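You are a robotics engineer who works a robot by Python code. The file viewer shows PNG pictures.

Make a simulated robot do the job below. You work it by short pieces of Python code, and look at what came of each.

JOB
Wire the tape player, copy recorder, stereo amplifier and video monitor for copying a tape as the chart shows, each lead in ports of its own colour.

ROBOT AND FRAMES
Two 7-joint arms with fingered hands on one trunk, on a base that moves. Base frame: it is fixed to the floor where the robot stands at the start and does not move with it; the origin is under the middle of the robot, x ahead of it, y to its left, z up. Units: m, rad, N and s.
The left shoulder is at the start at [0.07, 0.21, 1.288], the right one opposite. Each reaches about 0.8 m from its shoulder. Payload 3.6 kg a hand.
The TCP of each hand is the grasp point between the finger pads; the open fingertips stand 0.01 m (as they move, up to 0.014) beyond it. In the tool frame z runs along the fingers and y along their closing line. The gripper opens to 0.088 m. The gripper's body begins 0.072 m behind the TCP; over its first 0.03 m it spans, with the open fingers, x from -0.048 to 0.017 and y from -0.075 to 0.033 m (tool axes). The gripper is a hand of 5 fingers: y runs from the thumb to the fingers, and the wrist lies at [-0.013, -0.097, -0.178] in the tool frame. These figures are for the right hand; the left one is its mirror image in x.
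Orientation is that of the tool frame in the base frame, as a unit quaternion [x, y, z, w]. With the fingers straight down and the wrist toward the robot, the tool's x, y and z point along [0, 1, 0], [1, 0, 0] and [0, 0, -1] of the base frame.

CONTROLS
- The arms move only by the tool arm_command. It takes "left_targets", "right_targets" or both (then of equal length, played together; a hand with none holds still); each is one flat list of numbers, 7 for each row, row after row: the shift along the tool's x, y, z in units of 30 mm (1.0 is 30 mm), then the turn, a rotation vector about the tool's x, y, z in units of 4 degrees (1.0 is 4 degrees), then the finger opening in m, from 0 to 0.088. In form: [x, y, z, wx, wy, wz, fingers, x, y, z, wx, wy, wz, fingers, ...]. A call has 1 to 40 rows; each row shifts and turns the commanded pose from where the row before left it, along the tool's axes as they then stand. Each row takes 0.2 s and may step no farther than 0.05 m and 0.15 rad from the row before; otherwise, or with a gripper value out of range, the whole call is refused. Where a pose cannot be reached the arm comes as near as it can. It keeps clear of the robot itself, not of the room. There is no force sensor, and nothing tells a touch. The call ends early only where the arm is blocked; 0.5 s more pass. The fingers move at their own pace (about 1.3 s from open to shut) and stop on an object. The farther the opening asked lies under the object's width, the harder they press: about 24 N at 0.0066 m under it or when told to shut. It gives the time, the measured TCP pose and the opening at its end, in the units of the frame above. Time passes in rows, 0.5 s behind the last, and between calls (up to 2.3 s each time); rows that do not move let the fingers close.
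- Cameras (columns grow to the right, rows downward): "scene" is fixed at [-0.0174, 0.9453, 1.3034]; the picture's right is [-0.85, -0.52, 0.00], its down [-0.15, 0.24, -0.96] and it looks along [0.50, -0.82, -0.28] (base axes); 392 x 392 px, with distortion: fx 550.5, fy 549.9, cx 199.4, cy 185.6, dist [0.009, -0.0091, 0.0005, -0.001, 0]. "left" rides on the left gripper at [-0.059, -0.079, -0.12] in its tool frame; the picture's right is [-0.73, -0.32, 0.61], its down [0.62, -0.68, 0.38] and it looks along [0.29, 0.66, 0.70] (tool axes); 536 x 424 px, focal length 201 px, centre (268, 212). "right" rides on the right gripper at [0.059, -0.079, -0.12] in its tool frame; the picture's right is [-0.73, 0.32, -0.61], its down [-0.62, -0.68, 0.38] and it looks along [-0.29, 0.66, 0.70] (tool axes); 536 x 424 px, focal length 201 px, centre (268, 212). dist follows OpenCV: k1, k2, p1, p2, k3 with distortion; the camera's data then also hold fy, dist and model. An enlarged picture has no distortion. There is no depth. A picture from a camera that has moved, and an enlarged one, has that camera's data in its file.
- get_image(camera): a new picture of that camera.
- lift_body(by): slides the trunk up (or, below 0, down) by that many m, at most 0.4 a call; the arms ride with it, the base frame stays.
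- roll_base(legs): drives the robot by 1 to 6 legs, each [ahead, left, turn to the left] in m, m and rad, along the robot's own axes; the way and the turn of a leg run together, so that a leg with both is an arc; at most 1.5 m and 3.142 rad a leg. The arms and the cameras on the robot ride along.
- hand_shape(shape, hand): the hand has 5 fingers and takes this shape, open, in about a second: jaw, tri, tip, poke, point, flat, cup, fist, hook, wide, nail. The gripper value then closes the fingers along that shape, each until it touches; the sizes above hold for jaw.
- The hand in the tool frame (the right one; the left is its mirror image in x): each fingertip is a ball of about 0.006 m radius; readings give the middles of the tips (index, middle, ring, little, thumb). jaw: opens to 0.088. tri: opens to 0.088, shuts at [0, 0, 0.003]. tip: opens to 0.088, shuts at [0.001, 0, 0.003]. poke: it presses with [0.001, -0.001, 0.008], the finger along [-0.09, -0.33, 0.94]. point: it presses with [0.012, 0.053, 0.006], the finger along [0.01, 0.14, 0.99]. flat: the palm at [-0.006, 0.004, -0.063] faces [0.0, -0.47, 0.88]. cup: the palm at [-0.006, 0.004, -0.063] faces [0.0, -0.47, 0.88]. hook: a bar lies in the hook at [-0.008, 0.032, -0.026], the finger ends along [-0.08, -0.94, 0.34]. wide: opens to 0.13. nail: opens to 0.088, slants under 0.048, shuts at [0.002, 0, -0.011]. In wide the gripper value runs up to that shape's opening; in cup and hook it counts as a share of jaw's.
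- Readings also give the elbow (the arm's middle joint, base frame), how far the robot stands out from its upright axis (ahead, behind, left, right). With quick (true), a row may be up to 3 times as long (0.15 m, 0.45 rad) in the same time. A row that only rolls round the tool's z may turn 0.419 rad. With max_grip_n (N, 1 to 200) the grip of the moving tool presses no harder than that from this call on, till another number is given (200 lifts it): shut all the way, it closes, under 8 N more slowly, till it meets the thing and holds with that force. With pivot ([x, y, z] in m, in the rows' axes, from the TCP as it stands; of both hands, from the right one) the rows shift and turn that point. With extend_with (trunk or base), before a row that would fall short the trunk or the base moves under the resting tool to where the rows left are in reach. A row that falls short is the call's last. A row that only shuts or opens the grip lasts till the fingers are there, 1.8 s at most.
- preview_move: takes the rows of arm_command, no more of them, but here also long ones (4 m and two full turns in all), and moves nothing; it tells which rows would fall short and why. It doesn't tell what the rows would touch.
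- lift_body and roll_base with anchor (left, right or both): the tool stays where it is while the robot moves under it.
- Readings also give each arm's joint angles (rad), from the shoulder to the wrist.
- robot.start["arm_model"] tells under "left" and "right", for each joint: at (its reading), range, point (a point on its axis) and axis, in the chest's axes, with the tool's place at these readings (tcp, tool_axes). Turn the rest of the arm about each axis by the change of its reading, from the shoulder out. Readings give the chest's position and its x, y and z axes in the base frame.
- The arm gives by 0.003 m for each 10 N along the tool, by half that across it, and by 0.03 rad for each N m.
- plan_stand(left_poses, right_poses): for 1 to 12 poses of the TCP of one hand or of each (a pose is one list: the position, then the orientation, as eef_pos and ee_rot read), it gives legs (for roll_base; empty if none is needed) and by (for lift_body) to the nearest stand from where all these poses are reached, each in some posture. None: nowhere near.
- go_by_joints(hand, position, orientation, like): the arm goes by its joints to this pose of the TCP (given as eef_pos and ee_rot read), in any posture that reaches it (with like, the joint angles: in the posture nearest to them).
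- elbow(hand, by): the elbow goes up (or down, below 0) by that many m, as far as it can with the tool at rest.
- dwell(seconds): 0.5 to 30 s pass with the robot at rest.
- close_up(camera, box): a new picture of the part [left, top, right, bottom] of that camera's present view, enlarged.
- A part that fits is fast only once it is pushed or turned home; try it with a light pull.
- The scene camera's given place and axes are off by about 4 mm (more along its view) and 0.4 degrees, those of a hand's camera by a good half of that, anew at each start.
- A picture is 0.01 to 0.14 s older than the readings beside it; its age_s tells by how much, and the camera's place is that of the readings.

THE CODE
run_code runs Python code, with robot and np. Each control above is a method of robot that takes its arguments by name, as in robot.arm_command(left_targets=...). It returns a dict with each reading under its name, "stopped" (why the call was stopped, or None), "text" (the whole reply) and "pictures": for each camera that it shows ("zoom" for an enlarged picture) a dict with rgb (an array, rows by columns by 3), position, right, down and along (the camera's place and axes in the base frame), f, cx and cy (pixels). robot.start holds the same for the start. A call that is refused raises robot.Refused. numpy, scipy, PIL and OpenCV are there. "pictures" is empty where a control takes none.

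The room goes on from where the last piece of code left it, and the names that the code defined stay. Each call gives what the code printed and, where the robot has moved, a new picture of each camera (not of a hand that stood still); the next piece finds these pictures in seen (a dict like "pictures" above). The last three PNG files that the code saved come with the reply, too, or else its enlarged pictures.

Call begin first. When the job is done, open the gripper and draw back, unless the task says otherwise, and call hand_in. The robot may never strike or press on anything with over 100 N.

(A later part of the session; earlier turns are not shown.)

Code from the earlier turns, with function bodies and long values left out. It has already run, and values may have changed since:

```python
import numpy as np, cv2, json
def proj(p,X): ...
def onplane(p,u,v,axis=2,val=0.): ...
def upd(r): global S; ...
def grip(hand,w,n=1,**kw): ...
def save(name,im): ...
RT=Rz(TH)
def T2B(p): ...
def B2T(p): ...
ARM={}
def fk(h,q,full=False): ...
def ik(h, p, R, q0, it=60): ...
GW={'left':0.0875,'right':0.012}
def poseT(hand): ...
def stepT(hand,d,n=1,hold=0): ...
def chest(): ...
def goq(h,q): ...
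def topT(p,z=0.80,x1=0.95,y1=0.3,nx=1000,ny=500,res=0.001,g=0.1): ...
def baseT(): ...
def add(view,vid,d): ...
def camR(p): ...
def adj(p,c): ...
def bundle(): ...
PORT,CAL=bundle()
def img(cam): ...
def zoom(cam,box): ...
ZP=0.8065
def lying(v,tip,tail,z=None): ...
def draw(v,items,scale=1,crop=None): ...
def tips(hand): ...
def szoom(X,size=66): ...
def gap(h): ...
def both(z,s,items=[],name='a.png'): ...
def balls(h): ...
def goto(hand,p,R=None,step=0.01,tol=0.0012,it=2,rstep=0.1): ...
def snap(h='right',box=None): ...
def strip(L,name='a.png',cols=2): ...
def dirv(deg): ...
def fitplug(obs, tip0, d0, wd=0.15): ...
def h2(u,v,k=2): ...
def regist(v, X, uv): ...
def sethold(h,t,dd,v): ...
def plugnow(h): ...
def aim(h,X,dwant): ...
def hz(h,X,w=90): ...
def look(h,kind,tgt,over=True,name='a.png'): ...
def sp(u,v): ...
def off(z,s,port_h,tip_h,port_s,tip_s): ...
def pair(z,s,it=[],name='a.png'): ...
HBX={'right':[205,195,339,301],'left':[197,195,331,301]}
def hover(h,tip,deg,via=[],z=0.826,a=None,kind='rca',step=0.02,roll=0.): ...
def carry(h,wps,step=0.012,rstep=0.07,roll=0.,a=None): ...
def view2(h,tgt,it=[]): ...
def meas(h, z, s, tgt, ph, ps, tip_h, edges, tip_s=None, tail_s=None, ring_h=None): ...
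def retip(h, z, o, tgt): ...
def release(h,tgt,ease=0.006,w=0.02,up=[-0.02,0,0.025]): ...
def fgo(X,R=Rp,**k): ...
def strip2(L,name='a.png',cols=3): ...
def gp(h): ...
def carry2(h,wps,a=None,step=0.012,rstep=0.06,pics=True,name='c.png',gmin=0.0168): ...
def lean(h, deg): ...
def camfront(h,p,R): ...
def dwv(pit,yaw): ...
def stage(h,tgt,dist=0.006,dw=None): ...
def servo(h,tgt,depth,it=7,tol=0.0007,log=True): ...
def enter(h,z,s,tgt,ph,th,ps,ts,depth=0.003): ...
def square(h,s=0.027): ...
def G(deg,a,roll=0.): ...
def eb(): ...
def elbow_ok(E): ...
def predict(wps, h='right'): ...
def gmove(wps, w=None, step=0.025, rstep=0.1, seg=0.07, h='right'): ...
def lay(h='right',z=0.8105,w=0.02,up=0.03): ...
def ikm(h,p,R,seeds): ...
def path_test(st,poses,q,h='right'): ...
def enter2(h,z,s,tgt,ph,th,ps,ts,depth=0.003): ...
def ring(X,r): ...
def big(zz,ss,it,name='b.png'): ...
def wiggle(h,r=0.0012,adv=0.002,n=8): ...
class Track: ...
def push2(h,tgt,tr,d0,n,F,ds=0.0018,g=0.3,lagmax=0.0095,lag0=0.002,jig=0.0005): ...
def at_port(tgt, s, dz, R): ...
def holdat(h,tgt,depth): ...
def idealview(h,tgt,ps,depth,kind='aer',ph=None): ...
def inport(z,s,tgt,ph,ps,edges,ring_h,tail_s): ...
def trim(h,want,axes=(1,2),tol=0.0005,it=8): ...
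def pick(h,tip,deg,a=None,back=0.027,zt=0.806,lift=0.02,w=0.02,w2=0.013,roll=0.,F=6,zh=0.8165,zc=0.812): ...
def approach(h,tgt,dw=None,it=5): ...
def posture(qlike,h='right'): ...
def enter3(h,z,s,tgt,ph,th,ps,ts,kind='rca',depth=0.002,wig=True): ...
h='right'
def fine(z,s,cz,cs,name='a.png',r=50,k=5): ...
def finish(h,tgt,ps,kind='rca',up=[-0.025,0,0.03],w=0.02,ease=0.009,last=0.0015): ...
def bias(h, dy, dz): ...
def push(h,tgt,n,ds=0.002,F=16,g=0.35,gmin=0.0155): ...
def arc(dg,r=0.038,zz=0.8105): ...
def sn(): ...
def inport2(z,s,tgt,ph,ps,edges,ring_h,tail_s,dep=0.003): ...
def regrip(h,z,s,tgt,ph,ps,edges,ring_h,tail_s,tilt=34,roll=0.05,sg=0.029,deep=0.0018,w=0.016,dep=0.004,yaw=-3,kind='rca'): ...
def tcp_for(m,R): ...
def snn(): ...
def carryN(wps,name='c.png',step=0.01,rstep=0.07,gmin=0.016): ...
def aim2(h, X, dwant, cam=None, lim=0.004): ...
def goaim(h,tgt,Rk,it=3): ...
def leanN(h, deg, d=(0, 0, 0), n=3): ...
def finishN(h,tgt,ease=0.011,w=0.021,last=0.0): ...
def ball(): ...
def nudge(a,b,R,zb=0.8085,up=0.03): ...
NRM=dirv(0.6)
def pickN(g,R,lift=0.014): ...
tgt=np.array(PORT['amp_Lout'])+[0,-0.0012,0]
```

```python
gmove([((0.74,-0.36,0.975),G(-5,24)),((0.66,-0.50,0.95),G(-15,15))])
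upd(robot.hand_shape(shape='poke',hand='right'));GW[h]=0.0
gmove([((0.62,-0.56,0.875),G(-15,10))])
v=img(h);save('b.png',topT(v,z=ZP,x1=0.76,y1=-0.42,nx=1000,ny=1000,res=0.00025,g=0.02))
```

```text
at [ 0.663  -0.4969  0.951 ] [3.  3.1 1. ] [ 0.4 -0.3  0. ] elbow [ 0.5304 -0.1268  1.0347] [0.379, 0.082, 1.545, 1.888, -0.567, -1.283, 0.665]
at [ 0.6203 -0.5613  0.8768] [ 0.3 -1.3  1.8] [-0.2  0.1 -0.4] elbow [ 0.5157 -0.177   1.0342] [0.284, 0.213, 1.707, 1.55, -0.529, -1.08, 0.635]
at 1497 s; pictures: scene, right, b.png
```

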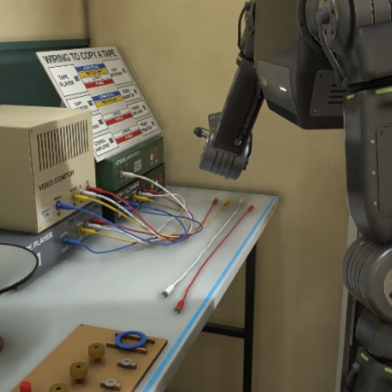

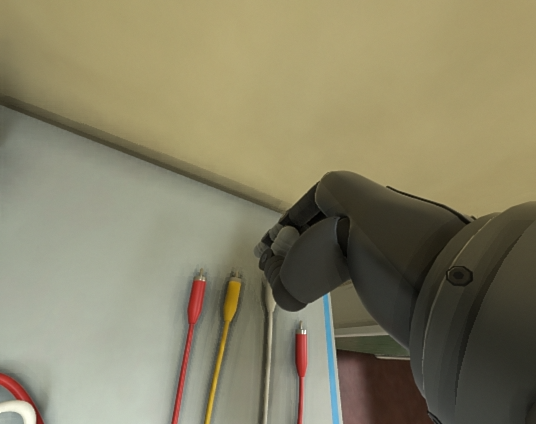

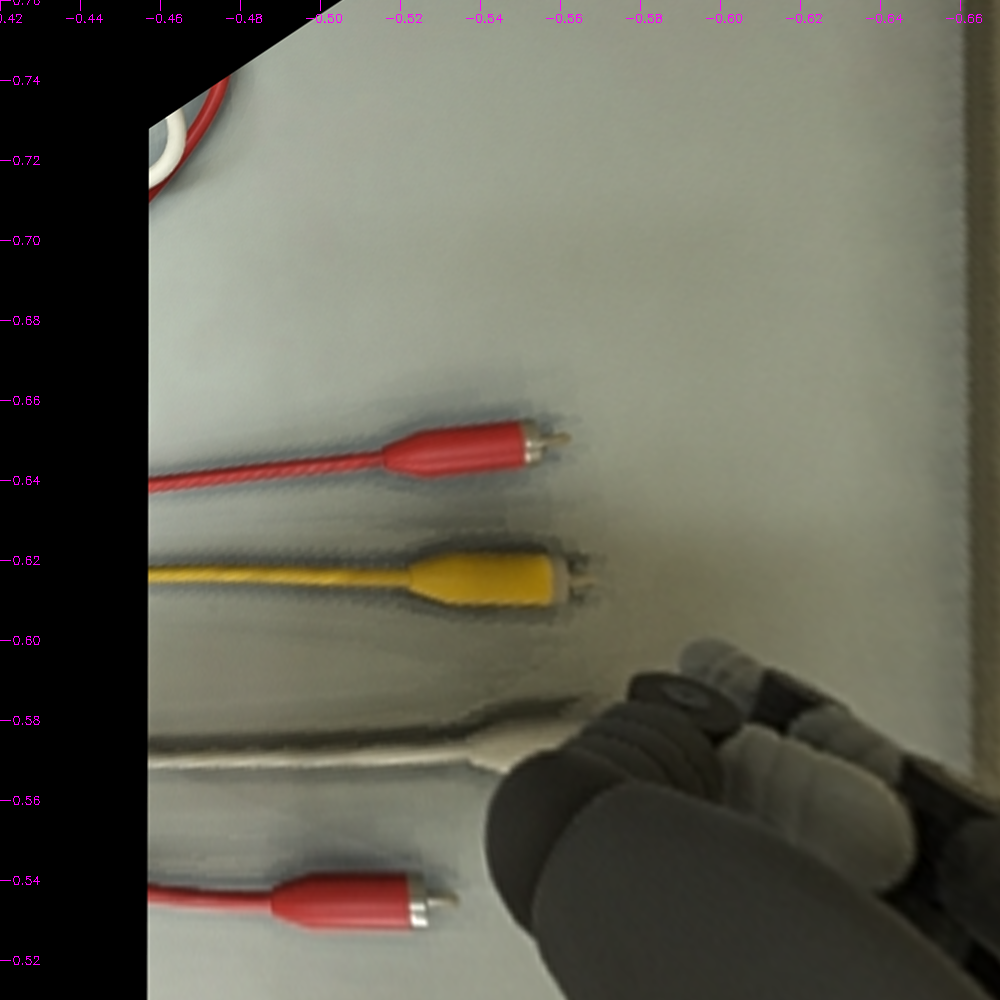

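```python
R=G(-15,8)
nudge((0.6315,-0.540),(0.666,-0.537),R)
gmove([((0.62,-0.56,0.875),G(-15,10))])
v=img(h);save('b.png',topT(v,z=ZP,x1=0.76,y1=-0.42,nx=1000,ny=1000,res=0.00025,g=0.02))
upd(robot.hand_shape(shape='nail',hand='right'));GW[h]=0.021;grip(h,0.021)
```

```text
right at [ 0.6299 -0.5389  0.8351] err [0.6 0.8 1.9] [ 0.1 -0.1  0.1] [0.3, 0.171, 1.691, 1.452, -0.607, -0.988, 0.719]
right at [ 0.6291 -0.5402  0.8111] err [-0.2 -0.5 -0.1] [ 0.1 -0.2  0.1] [0.284, 0.182, 1.702, 1.358, -0.621, -0.916, 0.766]
ball [ 0.6313 -0.5405  0.8084]
ball [ 0.6657 -0.5364  0.8077]
at [ 0.6203 -0.5595  0.8745] [ 0.3  0.5 -0.5] [-0.3  0.2  0.2] elbow [ 0.5168 -0.1765  1.0354] [0.291, 0.209, 1.712, 1.546, -0.534, -1.065, 0.625]
at 1509 s; pictures: scene, right, b.png
```

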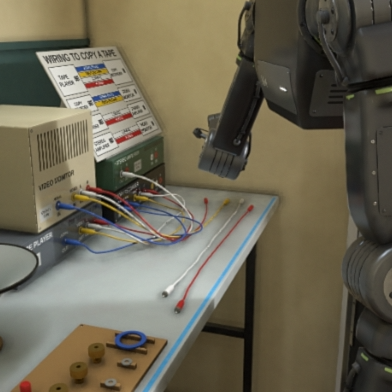

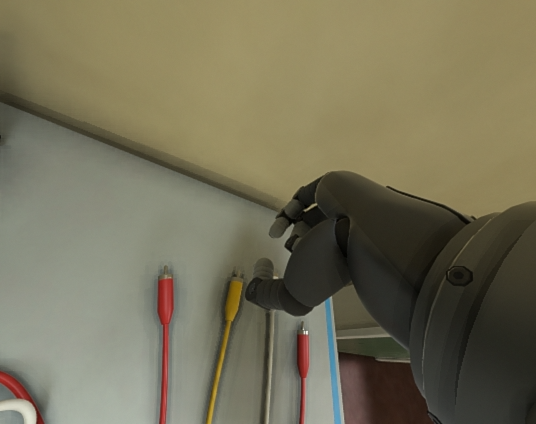

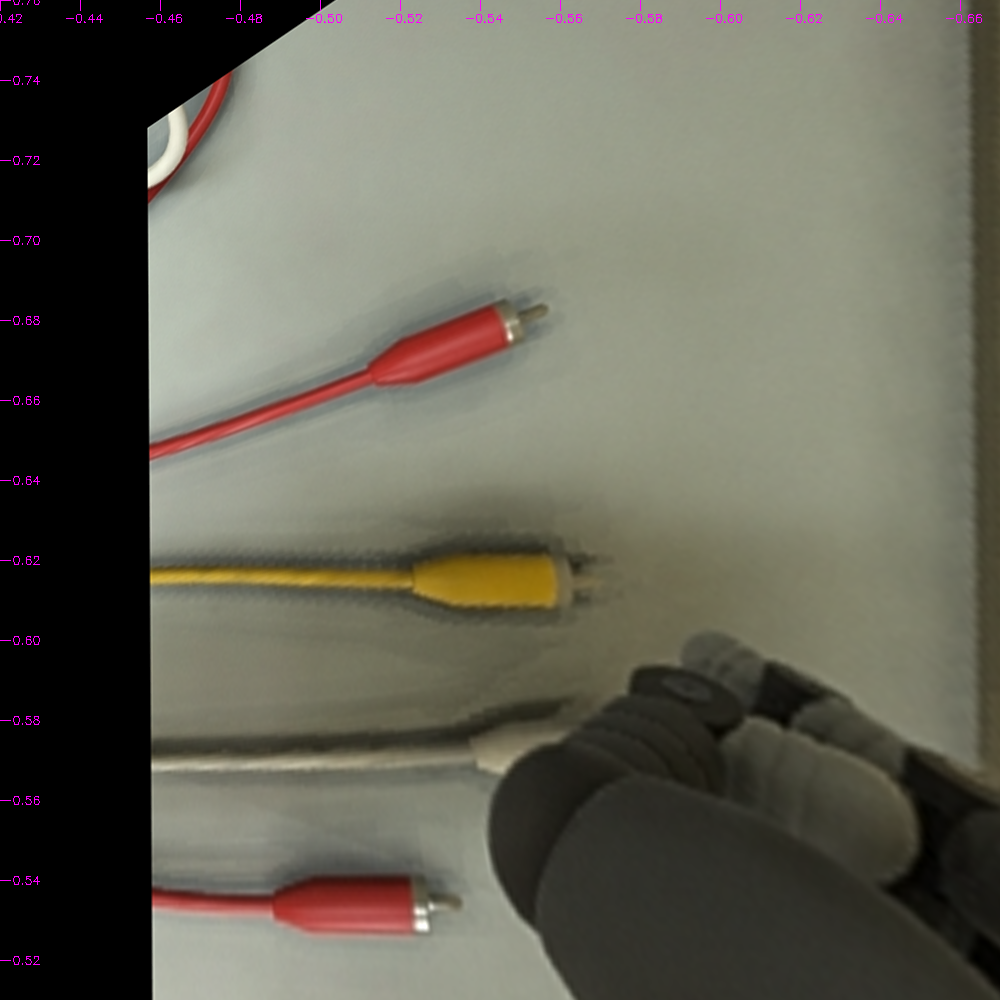

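```python
a=np.array([0.6825,-0.5565,ZP]);d=dirv(-69);g=a-d*0.028
R=G(-69,34);p=tcp_for([g[0],g[1],0.826],R)
gmove([((0.65,-0.54,0.87),G(-45,22)),(p+[0,0,0.02],R)])
goto(h,p,R)
z=zoom(h,HBX[h]);save('a.png',draw(z,[('rca',a,d)]));print(tips(h),camfront(h,*poseT(h)))
```

```text
at [ 0.6759 -0.5335  0.8343] [ 1.8  1.1 -1.5] [-0.2  0.3 -0.4] elbow [ 0.5854 -0.1571  1.0712] [0.553, 0.257, 1.693, 1.096, -1.471, -1.019, 2.253]
right at [ 0.6742 -0.5346  0.8175] err [0.2 0.  1.7] [ 0.4 -0.2  0.2] [0.518, 0.284, 1.7, 1.007, -1.464, -0.998, 2.302]
(array([ 0.6575, -0.5374,  0.8265]), array([ 0.6884, -0.5247,  0.8271])) 0.7693941896517623
at 1516 s; pictures: scene, right, a.png
```

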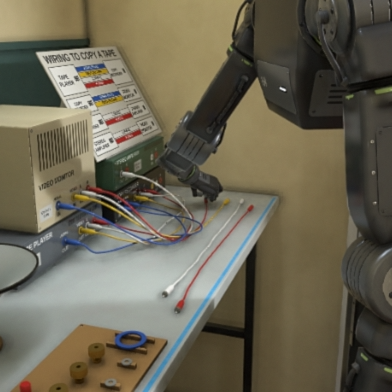

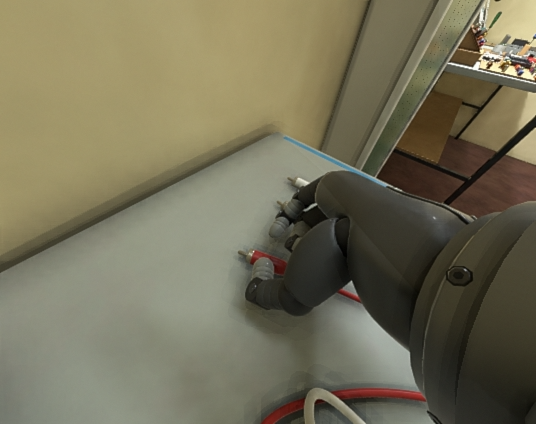

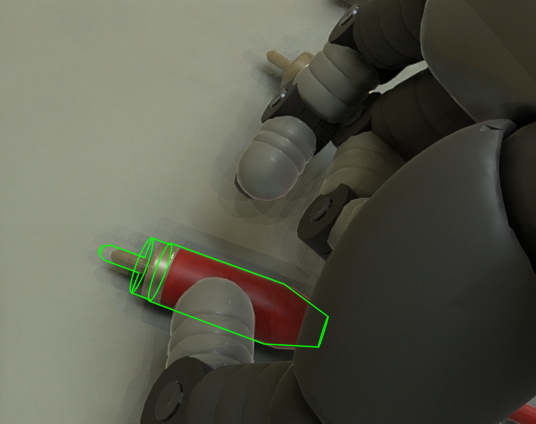

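```python
a=onplane(z,110,255,2,ZP);print(a);g=a-d*0.028
pickN(g,R)
tgt=np.array(PORT['amp_Rout'])+[0,-0.0005,0]
W=[((0.68,-0.525,0.86),-58,34,0),((0.70,-0.49,0.905),-35,34,0.1),((0.725,-0.43,0.94),-16,35,0.3),((0.75,-0.375,0.945),-4,35,0.5),((0.784,-0.353,0.93),0,35,0.6)]
predict([(tcp_for(m,G(a_,b_,c_)),G(a_,b_,c_)) for m,a_,b_,c_ in W])
```

```text
[ 0.682  -0.5542  0.8065]
right at [ 0.6728 -0.5335  0.8029] err [-0.8 -1.3 -0.4] [ 0.1 -0.2  0.2] [0.494, 0.291, 1.691, 0.948, -1.475, -0.99, 2.368]
[[ 0.6562 -0.5373  0.8049]
 [ 0.6862 -0.5238  0.8081]]
gap 19.5 open 5.6 idx [  3.7   5.6 -10.2] th [  3.9 -13.8 -12.2]
gap 19.7 open 3.4 idx [ 3.1  5.3 -9.8] th [  1.7 -14.3 -11. ]
gap 19.7 open 3.4 idx [ 3.1  5.3 -9.8] th [  1.7 -14.3 -11. ]
  pred [ 0.682 -0.529  0.85 ] q [ 0.55  0.17  1.69  1.28 -1.33 -0.89  1.97] err 0.000 elbow [ 0.58 -0.13  1.06] 
  pred [ 0.704 -0.492  0.895] q [ 0.54  0.01  1.66  1.68 -0.75 -0.88  1.23] err 0.000 elbow [ 0.56 -0.09  1.05] 
  pred [ 0.73  -0.428  0.93 ] q [ 0.49 -0.05  1.59  1.91 -0.32 -1.2   0.85] err 0.000 elbow [ 0.54 -0.08  1.05] 
  pred [ 0.755 -0.37   0.936] q [ 0.52 -0.05  1.57  1.93 -0.18 -1.41  0.73] err 0.013 elbow [ 0.55 -0.07  1.05] 
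  pred [ 0.789 -0.347  0.922] q [ 0.59 -0.01  1.57  1.8  -0.19 -1.41  0.71] err 0.018 elbow [ 0.57 -0.08  1.06]
at 1523 s; pictures: scene, right, a.png
```

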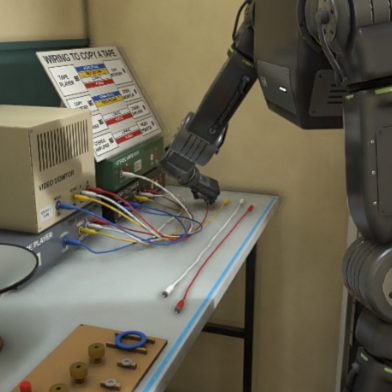

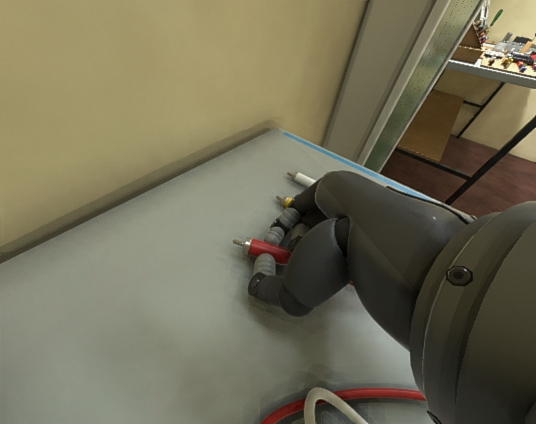

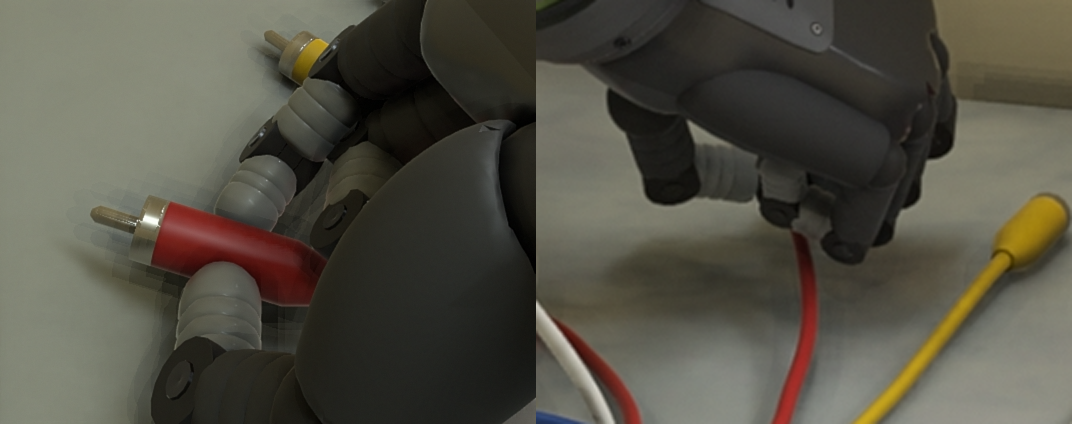

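```python
def family(m,R,dz=0):
    o,C=chest();o=o+[0,0,dz];p=tcp_for(m,R);lo,hi=ARM[h]['rng'].T
    for q0 in ([0.5,0,1.5,1.8,-0.2,-1.3,0.7],[0.1,0.1,0.9,1.8,0,-1.2,1.2],[-0.3,0.3,0.6,1.7,0.1,-1.15,1.6],[-0.3,0.7,0.2,1.7,0.5,-1.0,1.6]):
        q,e,mg=ik(h,C.T@(T2B(p)-o),C.T@RT@R,np.array(q0),it=10);E=B2T(o+C@fk(h,q,True)[2][3]);print('  ',np.round(q,2),'%.3f'%e,np.round(E,2))
for dz in(0,0.06):
    print(dz);family((0.815,-0.351,0.929),G(0,25,0.6),dz)
```

```text
0
   [ 0.69  0.08  1.53  1.63 -0.42 -1.41  0.66] 0.028 [ 0.6  -0.09  1.09]
   [ 0.1   0.27  1.    1.64  0.16 -1.41  1.3 ] 0.061 [ 0.49 -0.2   1.03]
   [-0.2   0.51  0.75  1.63  0.49 -1.41  1.66] 0.013 [ 0.45 -0.29  1.06]
   [-0.42  0.73  0.6   1.63  0.7  -1.28  1.91] 0.000 [ 0.44 -0.35  1.11]
0.06
   [ 0.55  0.09  1.49  1.46 -0.28 -1.35  0.76] 0.000 [ 0.57 -0.11  1.12]
   [ 0.13  0.22  1.04  1.46  0.12 -1.39  1.22] 0.000 [ 0.49 -0.19  1.09]
   [-0.15  0.44  0.73  1.46  0.42 -1.29  1.57] 0.000 [ 0.45 -0.27  1.11]
   [-0.35  0.68  0.49  1.46  0.65 -1.13  1.86] 0.000 [ 0.44 -0.33  1.15]
at 1523 s; pictures: none, as the robot has not moved
```

```python
ok=carryN(W[:2])
if ok:
    upd(robot.lift_body(by=0.07,anchor='right'));print(gap(h),chest()[0])
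    ok=carryN(W[2:],name='b.png')
z=hz(h,np.mean(tips(h),0)+[0.028,0,0]);s=szoom(tgt+[-0.02,0,0]);pair(z,s,[('pt',tgt)]);print(camfront(h,*poseT(h)))
```

```text
[ 0.6834 -0.5228  0.8618] -58 gap 19.6 open 3.0 idx [ 2.8  5.2 -9.6] th [  1.7 -14.3 -11. ] [0.564, 0.161, 1.707, 1.297, -1.347, -0.878, 1.967]
[ 0.7037 -0.4852  0.9048] -35 gap 19.6 open 3.0 idx [ 2.8  5.2 -9.6] th [  1.7 -14.3 -11. ] [0.548, 0.007, 1.676, 1.689, -0.733, -0.881, 1.204]
gap 19.6 open 3.0 idx [ 2.8  5.2 -9.6] th [  1.7 -14.3 -11. ] [0.2378 0.0845 1.388 ]
[ 0.727  -0.4252  0.9417] -16 gap 19.0 open 3.4 idx [ 2.   5.3 -9.7] th [  1.  -13.6 -11.7] [0.524, -0.065, 1.724, 1.719, -0.288, -0.96, 0.78]
[ 0.7499 -0.3707  0.9459] -4 gap 19.0 open 3.4 idx [ 2.   5.3 -9.7] th [  1.  -13.6 -11.7] [0.705, -0.028, 1.869, 1.749, -0.206, -1.204, 0.438]
[ 0.7824 -0.3493  0.9315] 0 gap 19.0 open 3.4 idx [ 2.   5.3 -9.7] th [  1.  -13.6 -11.7] [0.723, 0.017, 1.84, 1.607, -0.243, -1.223, 0.464]
0.7830982202749744
at 1535 s; pictures: scene, right, left, c.png, b.png, a.png
```

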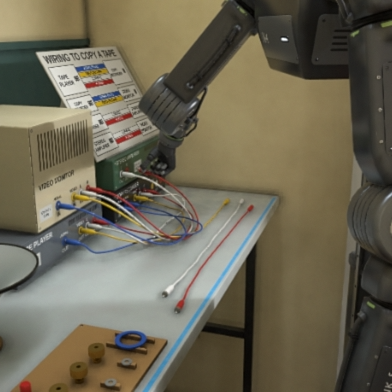

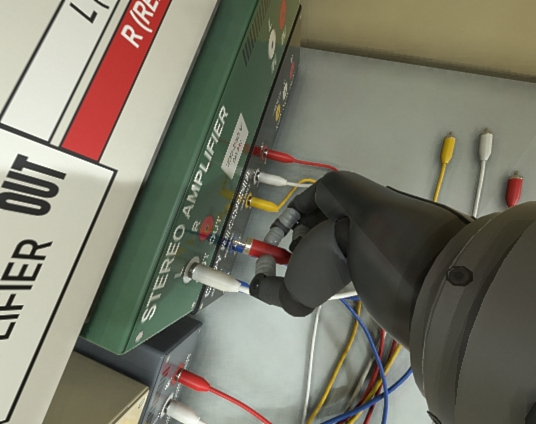

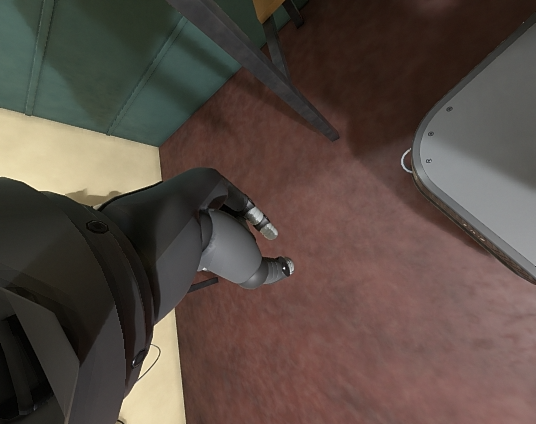

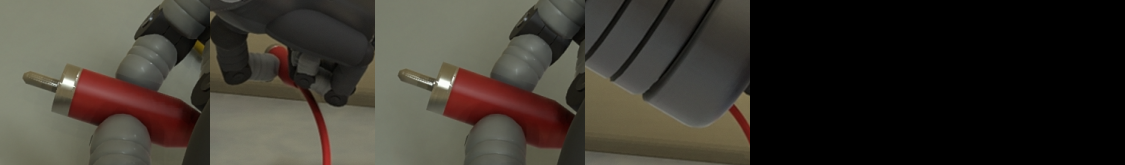

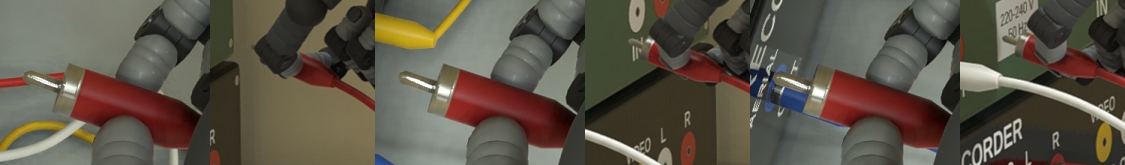

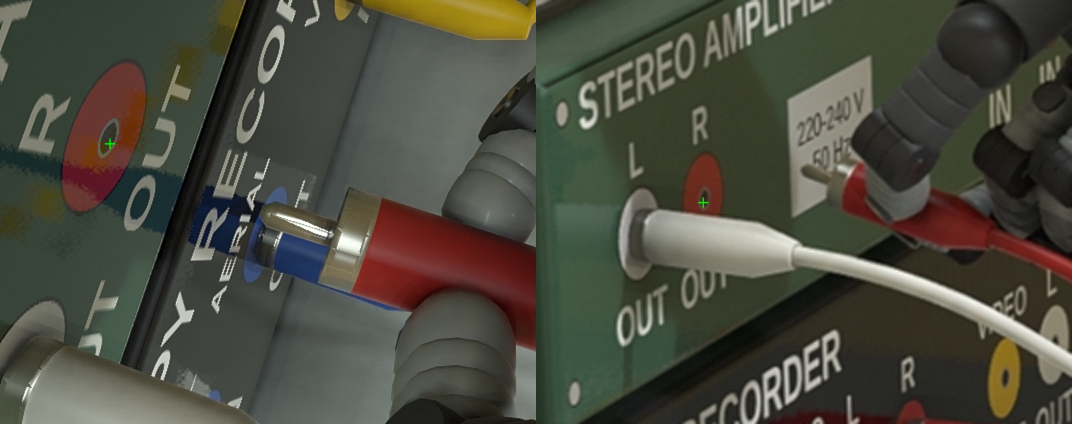

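```python
eb()
zz,ss,t,dd=meas(h,z,s,tgt,(108,138),(705,199),(260,211),[(382,198),(440,213),(352,294),(405,309)],tip_s=(801,169),tail_s=(993,238),ring_h=(367,246))
pair(zz,ss,[('rca',t,dd)])
pk,Rk,k=aim2(h,tgt,NRM,cam=0.85,lim=0.006);print(pk,k,np.degrees(np.arcsin(Rk[0,2])),Rk, camfront(h,pk,Rk), pk+Rk@np.array([0.059,-0.079,-0.12]))
predict([(pk-NRM*0.005,Rk),(pk+NRM*0.012,Rk)])
```

```text
elbow [ 0.5955 -0.0686  1.1505] [0.723, 0.017, 1.84, 1.607, -0.243, -1.223, 0.464]
tip [ 0.809  -0.3493  0.9376] yaw 1.1 pitch 14.8 maxres 0.9
offset [25.4 -2.  -9.5] axis-mid [ 0.2 -0.5 -0.8]
[ 0.8096 -0.3487  0.9169] 2 24.572518350544033 [[ 0.8973 -0.1484  0.4158]
 [-0.3431 -0.8271  0.4451]
 [ 0.2779 -0.5421 -0.7931]] 0.8417001240451973 [ 0.8244 -0.3571  1.0713]
  pred [ 0.805 -0.349  0.917] q [ 0.79  0.08  1.75  1.46 -0.6  -1.21  0.67] err 0.000 elbow [ 0.62 -0.08  1.17] 
  pred [ 0.822 -0.349  0.917] q [ 0.8   0.11  1.73  1.39 -0.64 -1.18  0.72] err 0.000 elbow [ 0.62 -0.09  1.17]
at 1535 s; pictures: a.png
```

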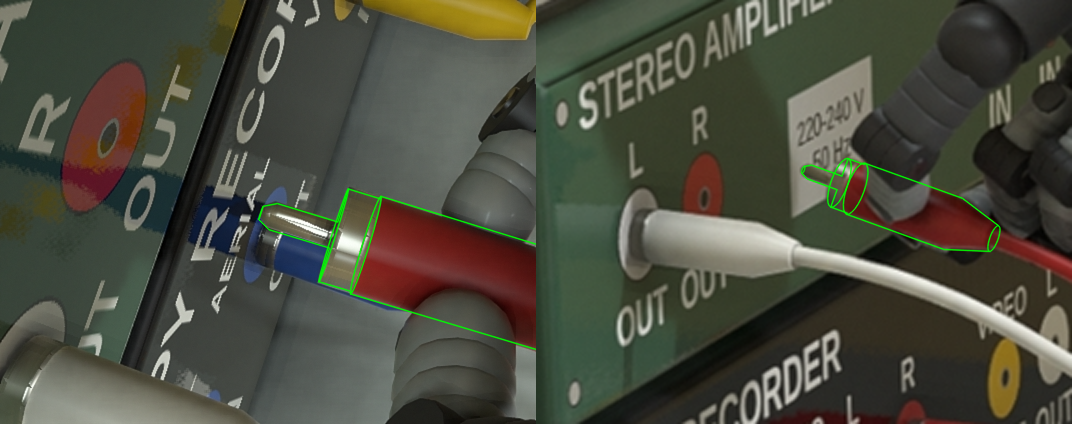

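```python
z,s=goaim(h,tgt,Rk)
u=proj(z,tgt);print(u);fine(z,s,(int(u[0])+10,int(u[1])+5),(718,200),name='b.png')
```

```text
cam at touch 0.8417003981983698
 off [ 3.1 -0.3 -0.2]
pred off [ 3.1 -0.3 -0.2] gap 18.6 open 2.8 idx [ 3.   4.8 -9.7] th [  1.  -13.6 -11.7]
[176.9405 182.0206]
at 1537 s; pictures: scene, right, a.png, b.png
```

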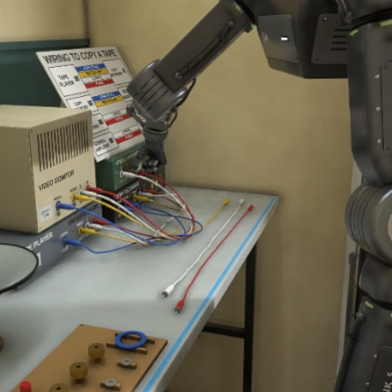

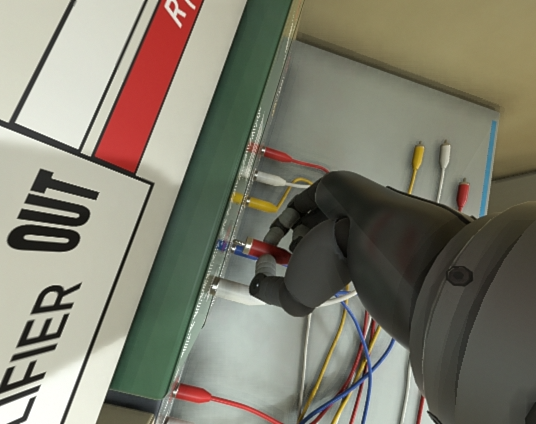

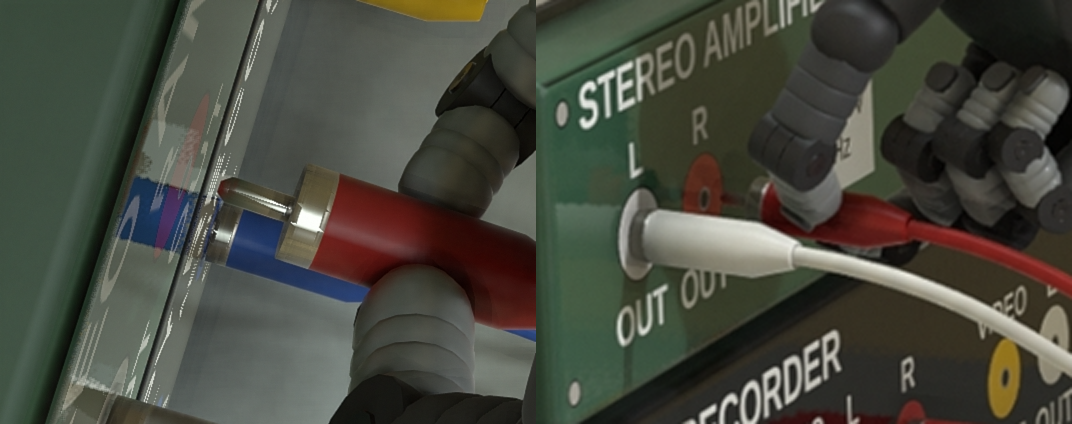

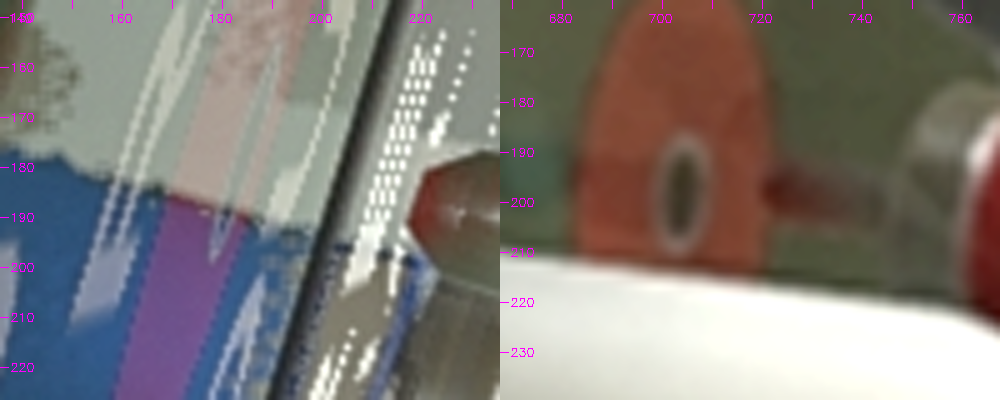

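```python
z,s=enter3(h,z,s,tgt,(185,176),(219,186),(704.3,198.7),(720.5,197),'rca',depth=0.003,wig=False)
```

```text
port [ 0.8339 -0.3521  0.9287] [0.0004, 0.0004] tip [ 0.8298 -0.3521  0.9295] [0.0005, 0.0005] offset mm [ 4.2  0.  -0.8]
[-2.   0.9 -1.3]
gap 18.6 open 2.8 idx [ 3.   4.8 -9.7] th [  1.  -13.6 -11.7] [ 0.8128 -0.3494  0.9176]
at 1538 s; pictures: scene, right, a.png
```

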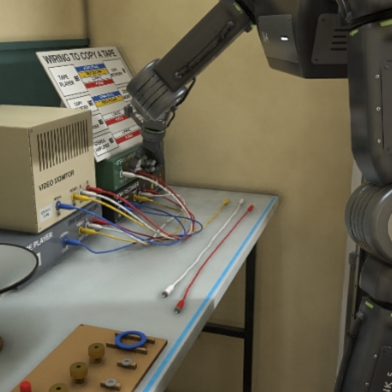

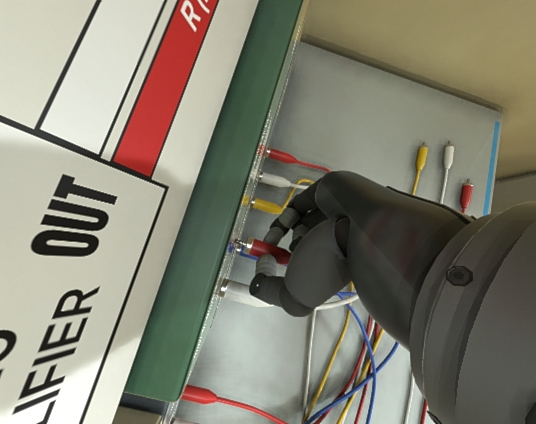

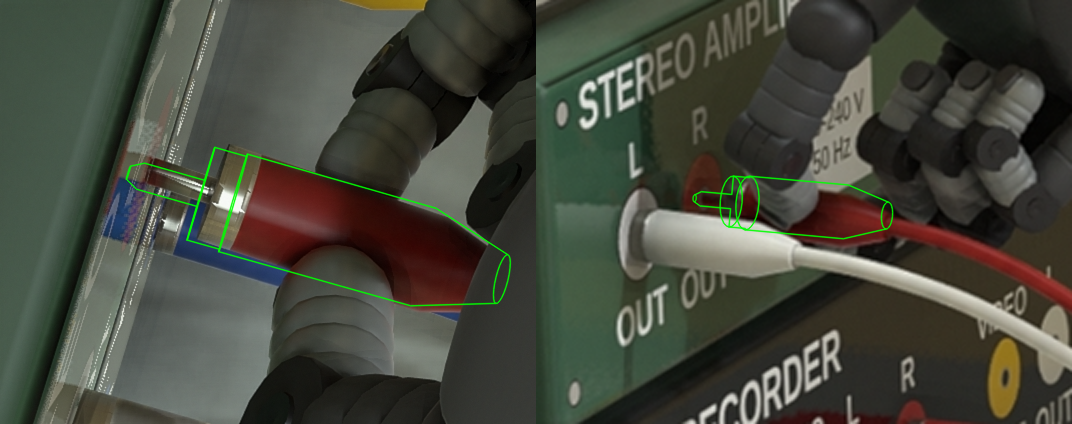

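```python
holdat(h,tgt,0.0015);bias(h,0.0006,0.0010)
push(h,tgt,2,ds=0.002,F=14,g=0.6)
z,s=idealview(h,tgt,(704.3,198.7),0.004,'rca');print(camfront(h,*poseT(h)))
```

```text
F 14 gap 18.0 open 2.8 
 off [-3.1  0.5  0.8] gap 18.7 open 3.4 
 off [-3.8  0.4  1. ] gap 18.7 open 3.4 
gap 18.7 open 3.4 idx [ 4.   5.2 -9.4] th [  1.4 -13.  -12.6] [ 0.8151 -0.3492  0.9176]
0.846066866170591
at 1540 s; pictures: scene, a.png
```

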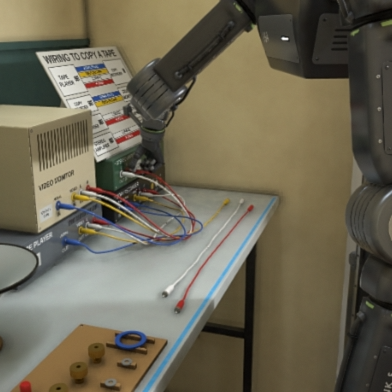

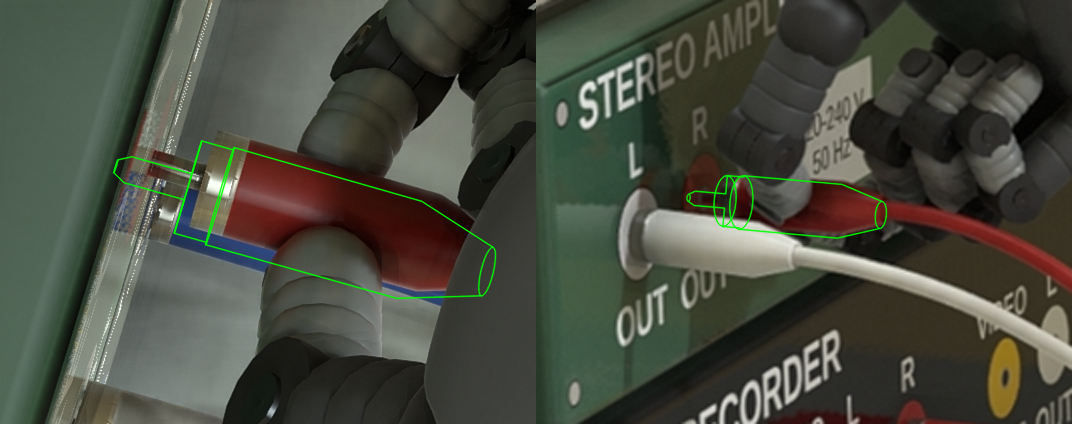

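```python
tgt=np.array([0.8339,-0.3523,0.9283]);holdat(h,tgt,0.003);bias(h,0.0007,0.0)
push(h,tgt,3,ds=0.002,F=17,g=0.6,gmin=0.015)
z,s=idealview(h,tgt,(704.3,198.7),0.009,'rca');print(camfront(h,*poseT(h)))
```

```text
F 17 gap 17.1 open 2.7 
 off [-4.2  0.   0.5] gap 17.0 open 2.4 
 off [-6.4 -0.3  0.6] gap 17.0 open 2.6 
 off [-6.7 -0.4 -0.8] gap 17.3 open 2.6 
gap 17.3 open 2.6 idx [  2.4   3.7 -10. ] th [  0.3 -13.3 -12.5] [ 0.8188 -0.3481  0.9183]
0.8492061167049249
at 1542 s; pictures: scene, a.png
```

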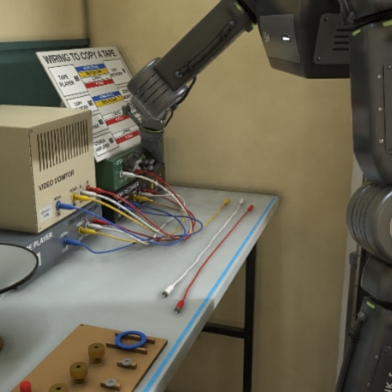

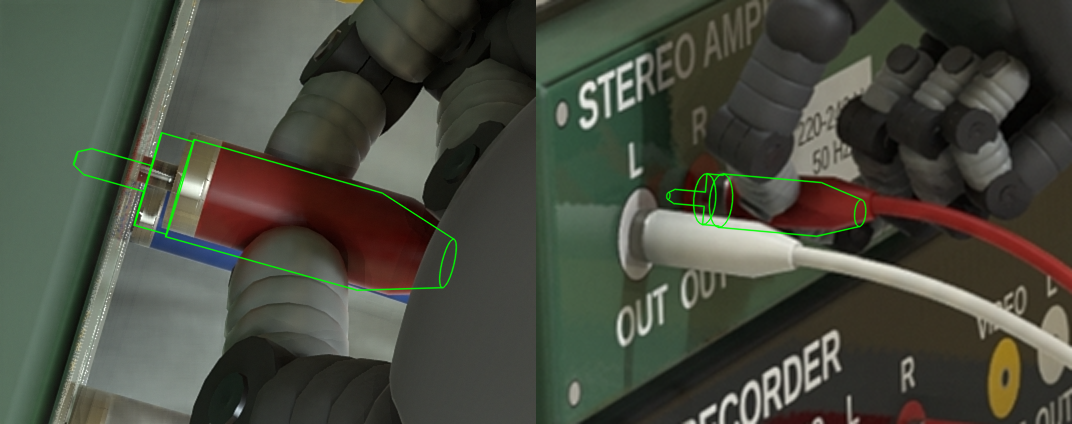

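```python
bias(h,0.0003,-0.0004)
stepT(h,[0.001,0.0,-0.0008],n=1,hold=1)
push(h,tgt,2,ds=0.002,F=None,g=0.5,gmin=0.015)
z,s=idealview(h,tgt,(704.3,198.7),0.009,'rca');print(camfront(h,*poseT(h)))
```

```text
off [-10.9   0.4   0.2] gap 17.3 open 2.6 
 off [-11.4   0.4   0.4] gap 17.3 open 2.6 
gap 17.3 open 2.6 idx [  2.4   3.7 -10. ] th [  0.3 -13.3 -12.5] [ 0.8235 -0.3487  0.9167]
0.8541543148341292
at 1544 s; pictures: scene, right, a.png
```

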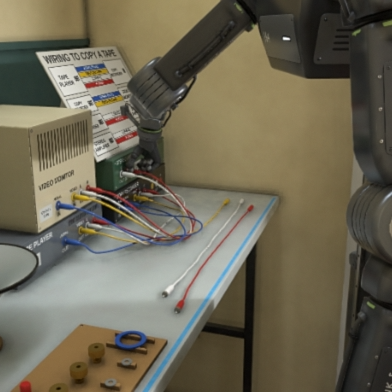

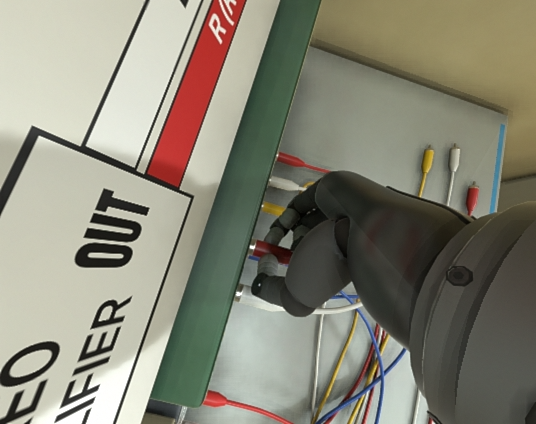

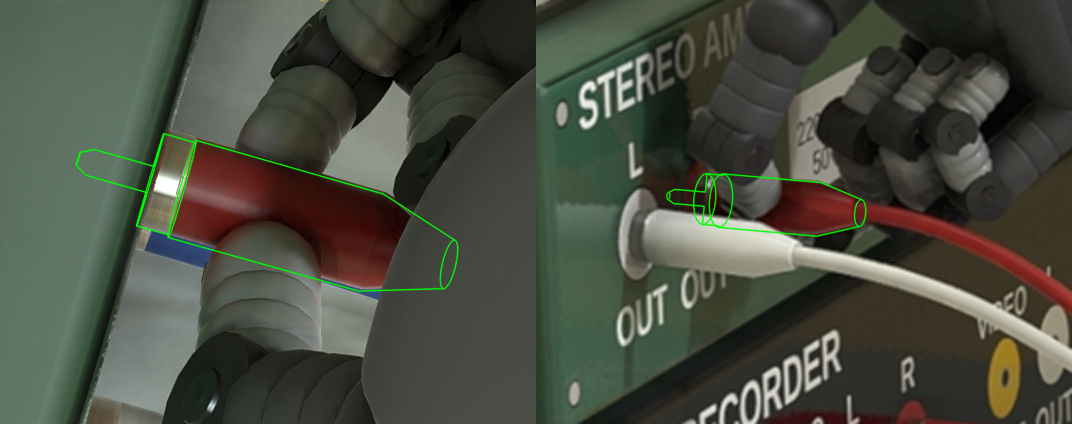

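```python
z,s=finishN(h,tgt,ease=0.010,last=0.001)
```

```text
[-11.4   1.2  -0.6] gap 18.7 open 2.8 idx [ 2.9  4.9 -9.1] th [  0.3 -13.3 -12.5]
eased [-7.4  0.4  0.3]
at 1551 s; pictures: scene, right, b.png
```

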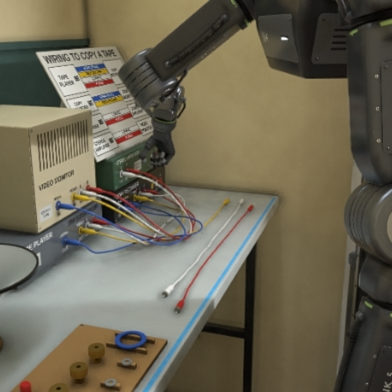

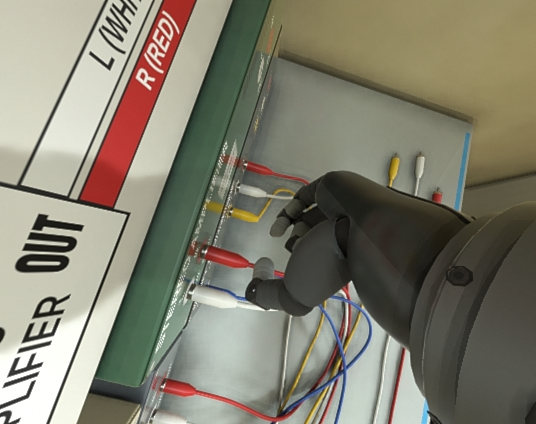

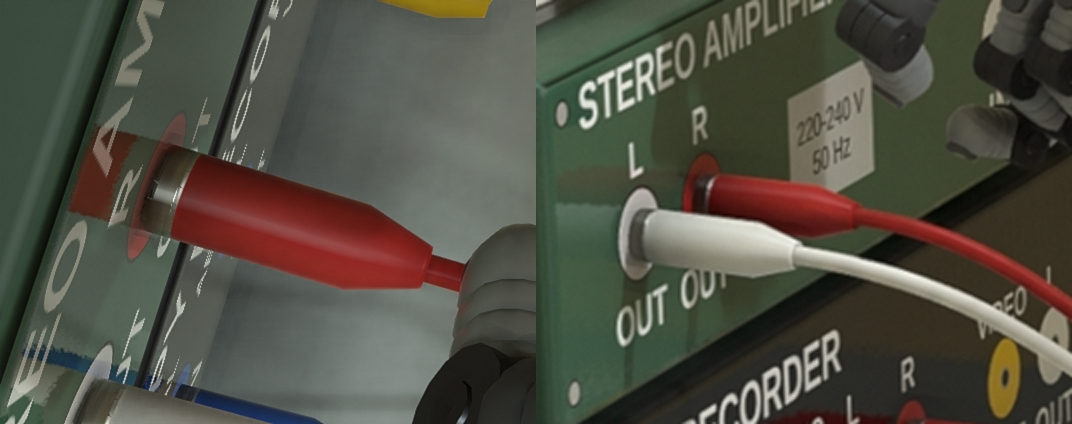

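```python
gmove([((0.74,-0.39,0.98),G(-5,26,0.3)),((0.66,-0.49,0.95),G(-25,24,0.0))])
upd(robot.lift_body(by=-0.06,anchor='right'));print(chest()[0])
a=np.array([0.6145,-0.568,ZP]);d=dirv(-92);g=a-d*0.028
R=G(-88,32);p=tcp_for([g[0],g[1],0.826],R)
wp=[((0.625,-0.53,0.88),G(-55,27)),(p+[0,0,0.022],R)]
predict(wp);gmove(wp)
goto(h,p,R)
z=zoom(h,HBX[h]);save('a.png',draw(z,[('rca',a,d)]));print(tips(h))
```

```text
at [ 0.6604 -0.4924  0.9507] [ 0.4 -2.4  0.7] [ 0.3  0.1 -0.1] elbow [ 0.6207 -0.0837  1.1748] [0.819, 0.094, 2.026, 1.744, -0.642, -0.684, 0.463]
[0.2391 0.0848 1.3288]
  pred [ 0.625 -0.53   0.88 ] q [ 1.04  0.36  2.26  1.53 -1.51 -0.4   1.32] err 0.000 elbow [ 0.67 -0.14  1.17] 
  pred [ 0.616 -0.544  0.838] q [ 0.75  0.46  2.14  0.98 -1.95 -0.97  2.48] err 0.000 elbow [ 0.63 -0.2   1.13] 
at [ 0.6157 -0.5465  0.8386] [ 0.1 -2.3  1. ] [-0.2 -0.5 -0.1] elbow [ 0.6239 -0.1919  1.1249] [0.74, 0.445, 2.108, 0.997, -1.897, -0.979, 2.456]
right at [ 0.6155 -0.5443  0.8148] err [-0.1 -0.1 -0.8] [ 0.1  0.4 -0.3] [0.66, 0.469, 2.11, 0.848, -1.901, -1.016, 2.557]
(array([ 0.5987, -0.5418,  0.8246]), array([ 0.6329, -0.5391,  0.8257]))
at 1562 s; pictures: scene, right, left, a.png
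```

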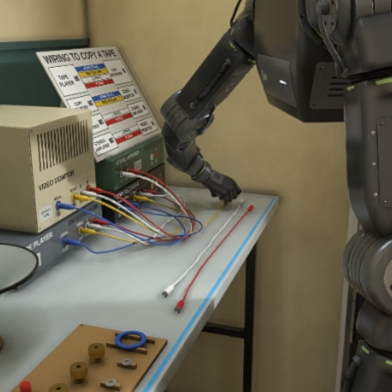

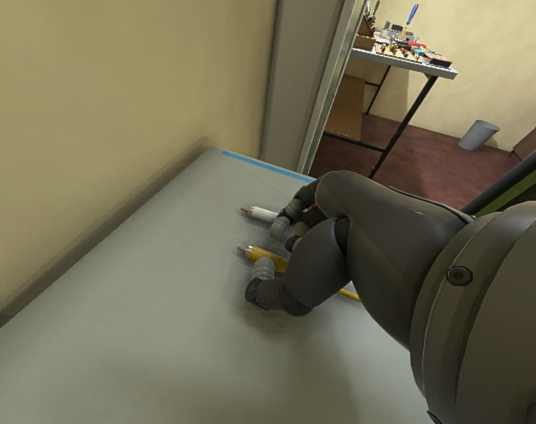

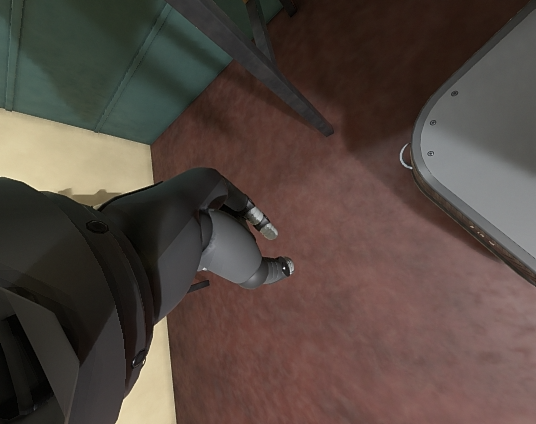

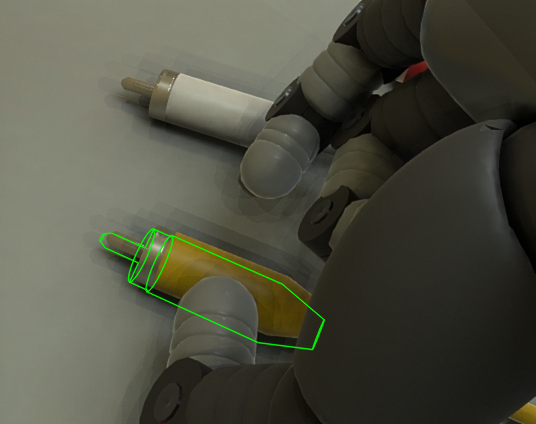

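```python
a=onplane(z,104,238,2,ZP);d=dirv(-89);print(a);g=a-d*0.028
upd(robot.elbow(hand='right',by=-0.03));eb();print(poseT(h)[0])
pickN(g,R);eb()
tgt=np.array(PORT['cr_Vout'])+[0,-0.0015,0]
W=[((0.63,-0.545,0.85),-76,32,0),((0.675,-0.55,0.875),-50,32,0.0),((0.725,-0.545,0.875),-24,33,0.1),((0.765,-0.53,0.86),-6,34,0.2),((0.787,-0.519,0.842),0,35,0.25)]
predict([(tcp_for(m,G(a_,b_,c_)),G(a_,b_,c_)) for m,a_,b_,c_ in W])
```

```text
[ 0.6145 -0.5675  0.8065]
elbow [ 0.5835 -0.2084  1.0884] [0.52, 0.414, 1.848, 0.852, -1.571, -1.162, 2.527]
[ 0.6156 -0.544   0.8147]
right at [ 0.6138 -0.5433  0.8032] err [-0.4  0.3  0.1] [ 0.3 -0.   0.4] [0.496, 0.422, 1.854, 0.801, -1.562, -1.145, 2.557]
[[ 0.5977 -0.5401  0.8063]
 [ 0.6319 -0.537   0.8077]]
gap 18.5 open 6.9 idx [  3.4   6.2 -10.8] th [  1.7 -12.2 -12.1]
gap 21.1 open 5.2 idx [  3.4   7.7 -10.3] th [  1.5 -13.2 -12.1]
gap 19.6 open 6.0 idx [  3.4   7.7 -10.3] th [  2.1 -11.8 -11.7]
elbow [ 0.5793 -0.2052  1.085 ] [0.508, 0.408, 1.847, 0.848, -1.552, -1.15, 2.524]
  pred [ 0.631 -0.549  0.84 ] q [ 0.56  0.31  1.81  1.08 -1.5  -1.03  2.25] err 0.000 elbow [ 0.58 -0.17  1.08] 
  pred [ 0.678 -0.553  0.865] q [ 0.57  0.22  1.79  1.3  -1.22 -0.77  1.68] err 0.000 elbow [ 0.58 -0.15  1.08] 
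  pred [ 0.729 -0.546  0.865] q [ 0.45  0.22  1.71  1.34 -0.55 -0.74  1.01] err 0.000 elbow [ 0.56 -0.16  1.06] 
  pred [ 0.77  -0.528  0.85 ] q [ 0.33  0.3   1.62  1.2  -0.14 -0.82  0.71] err 0.000 elbow [ 0.54 -0.19  1.06] 
  pred [ 0.792 -0.516  0.832] q [ 0.31  0.36  1.58  1.05 -0.03 -0.79  0.63] err 0.000 elbow [ 0.54 -0.21  1.06]
at 1569 s; pictures: scene, right, a.png
```

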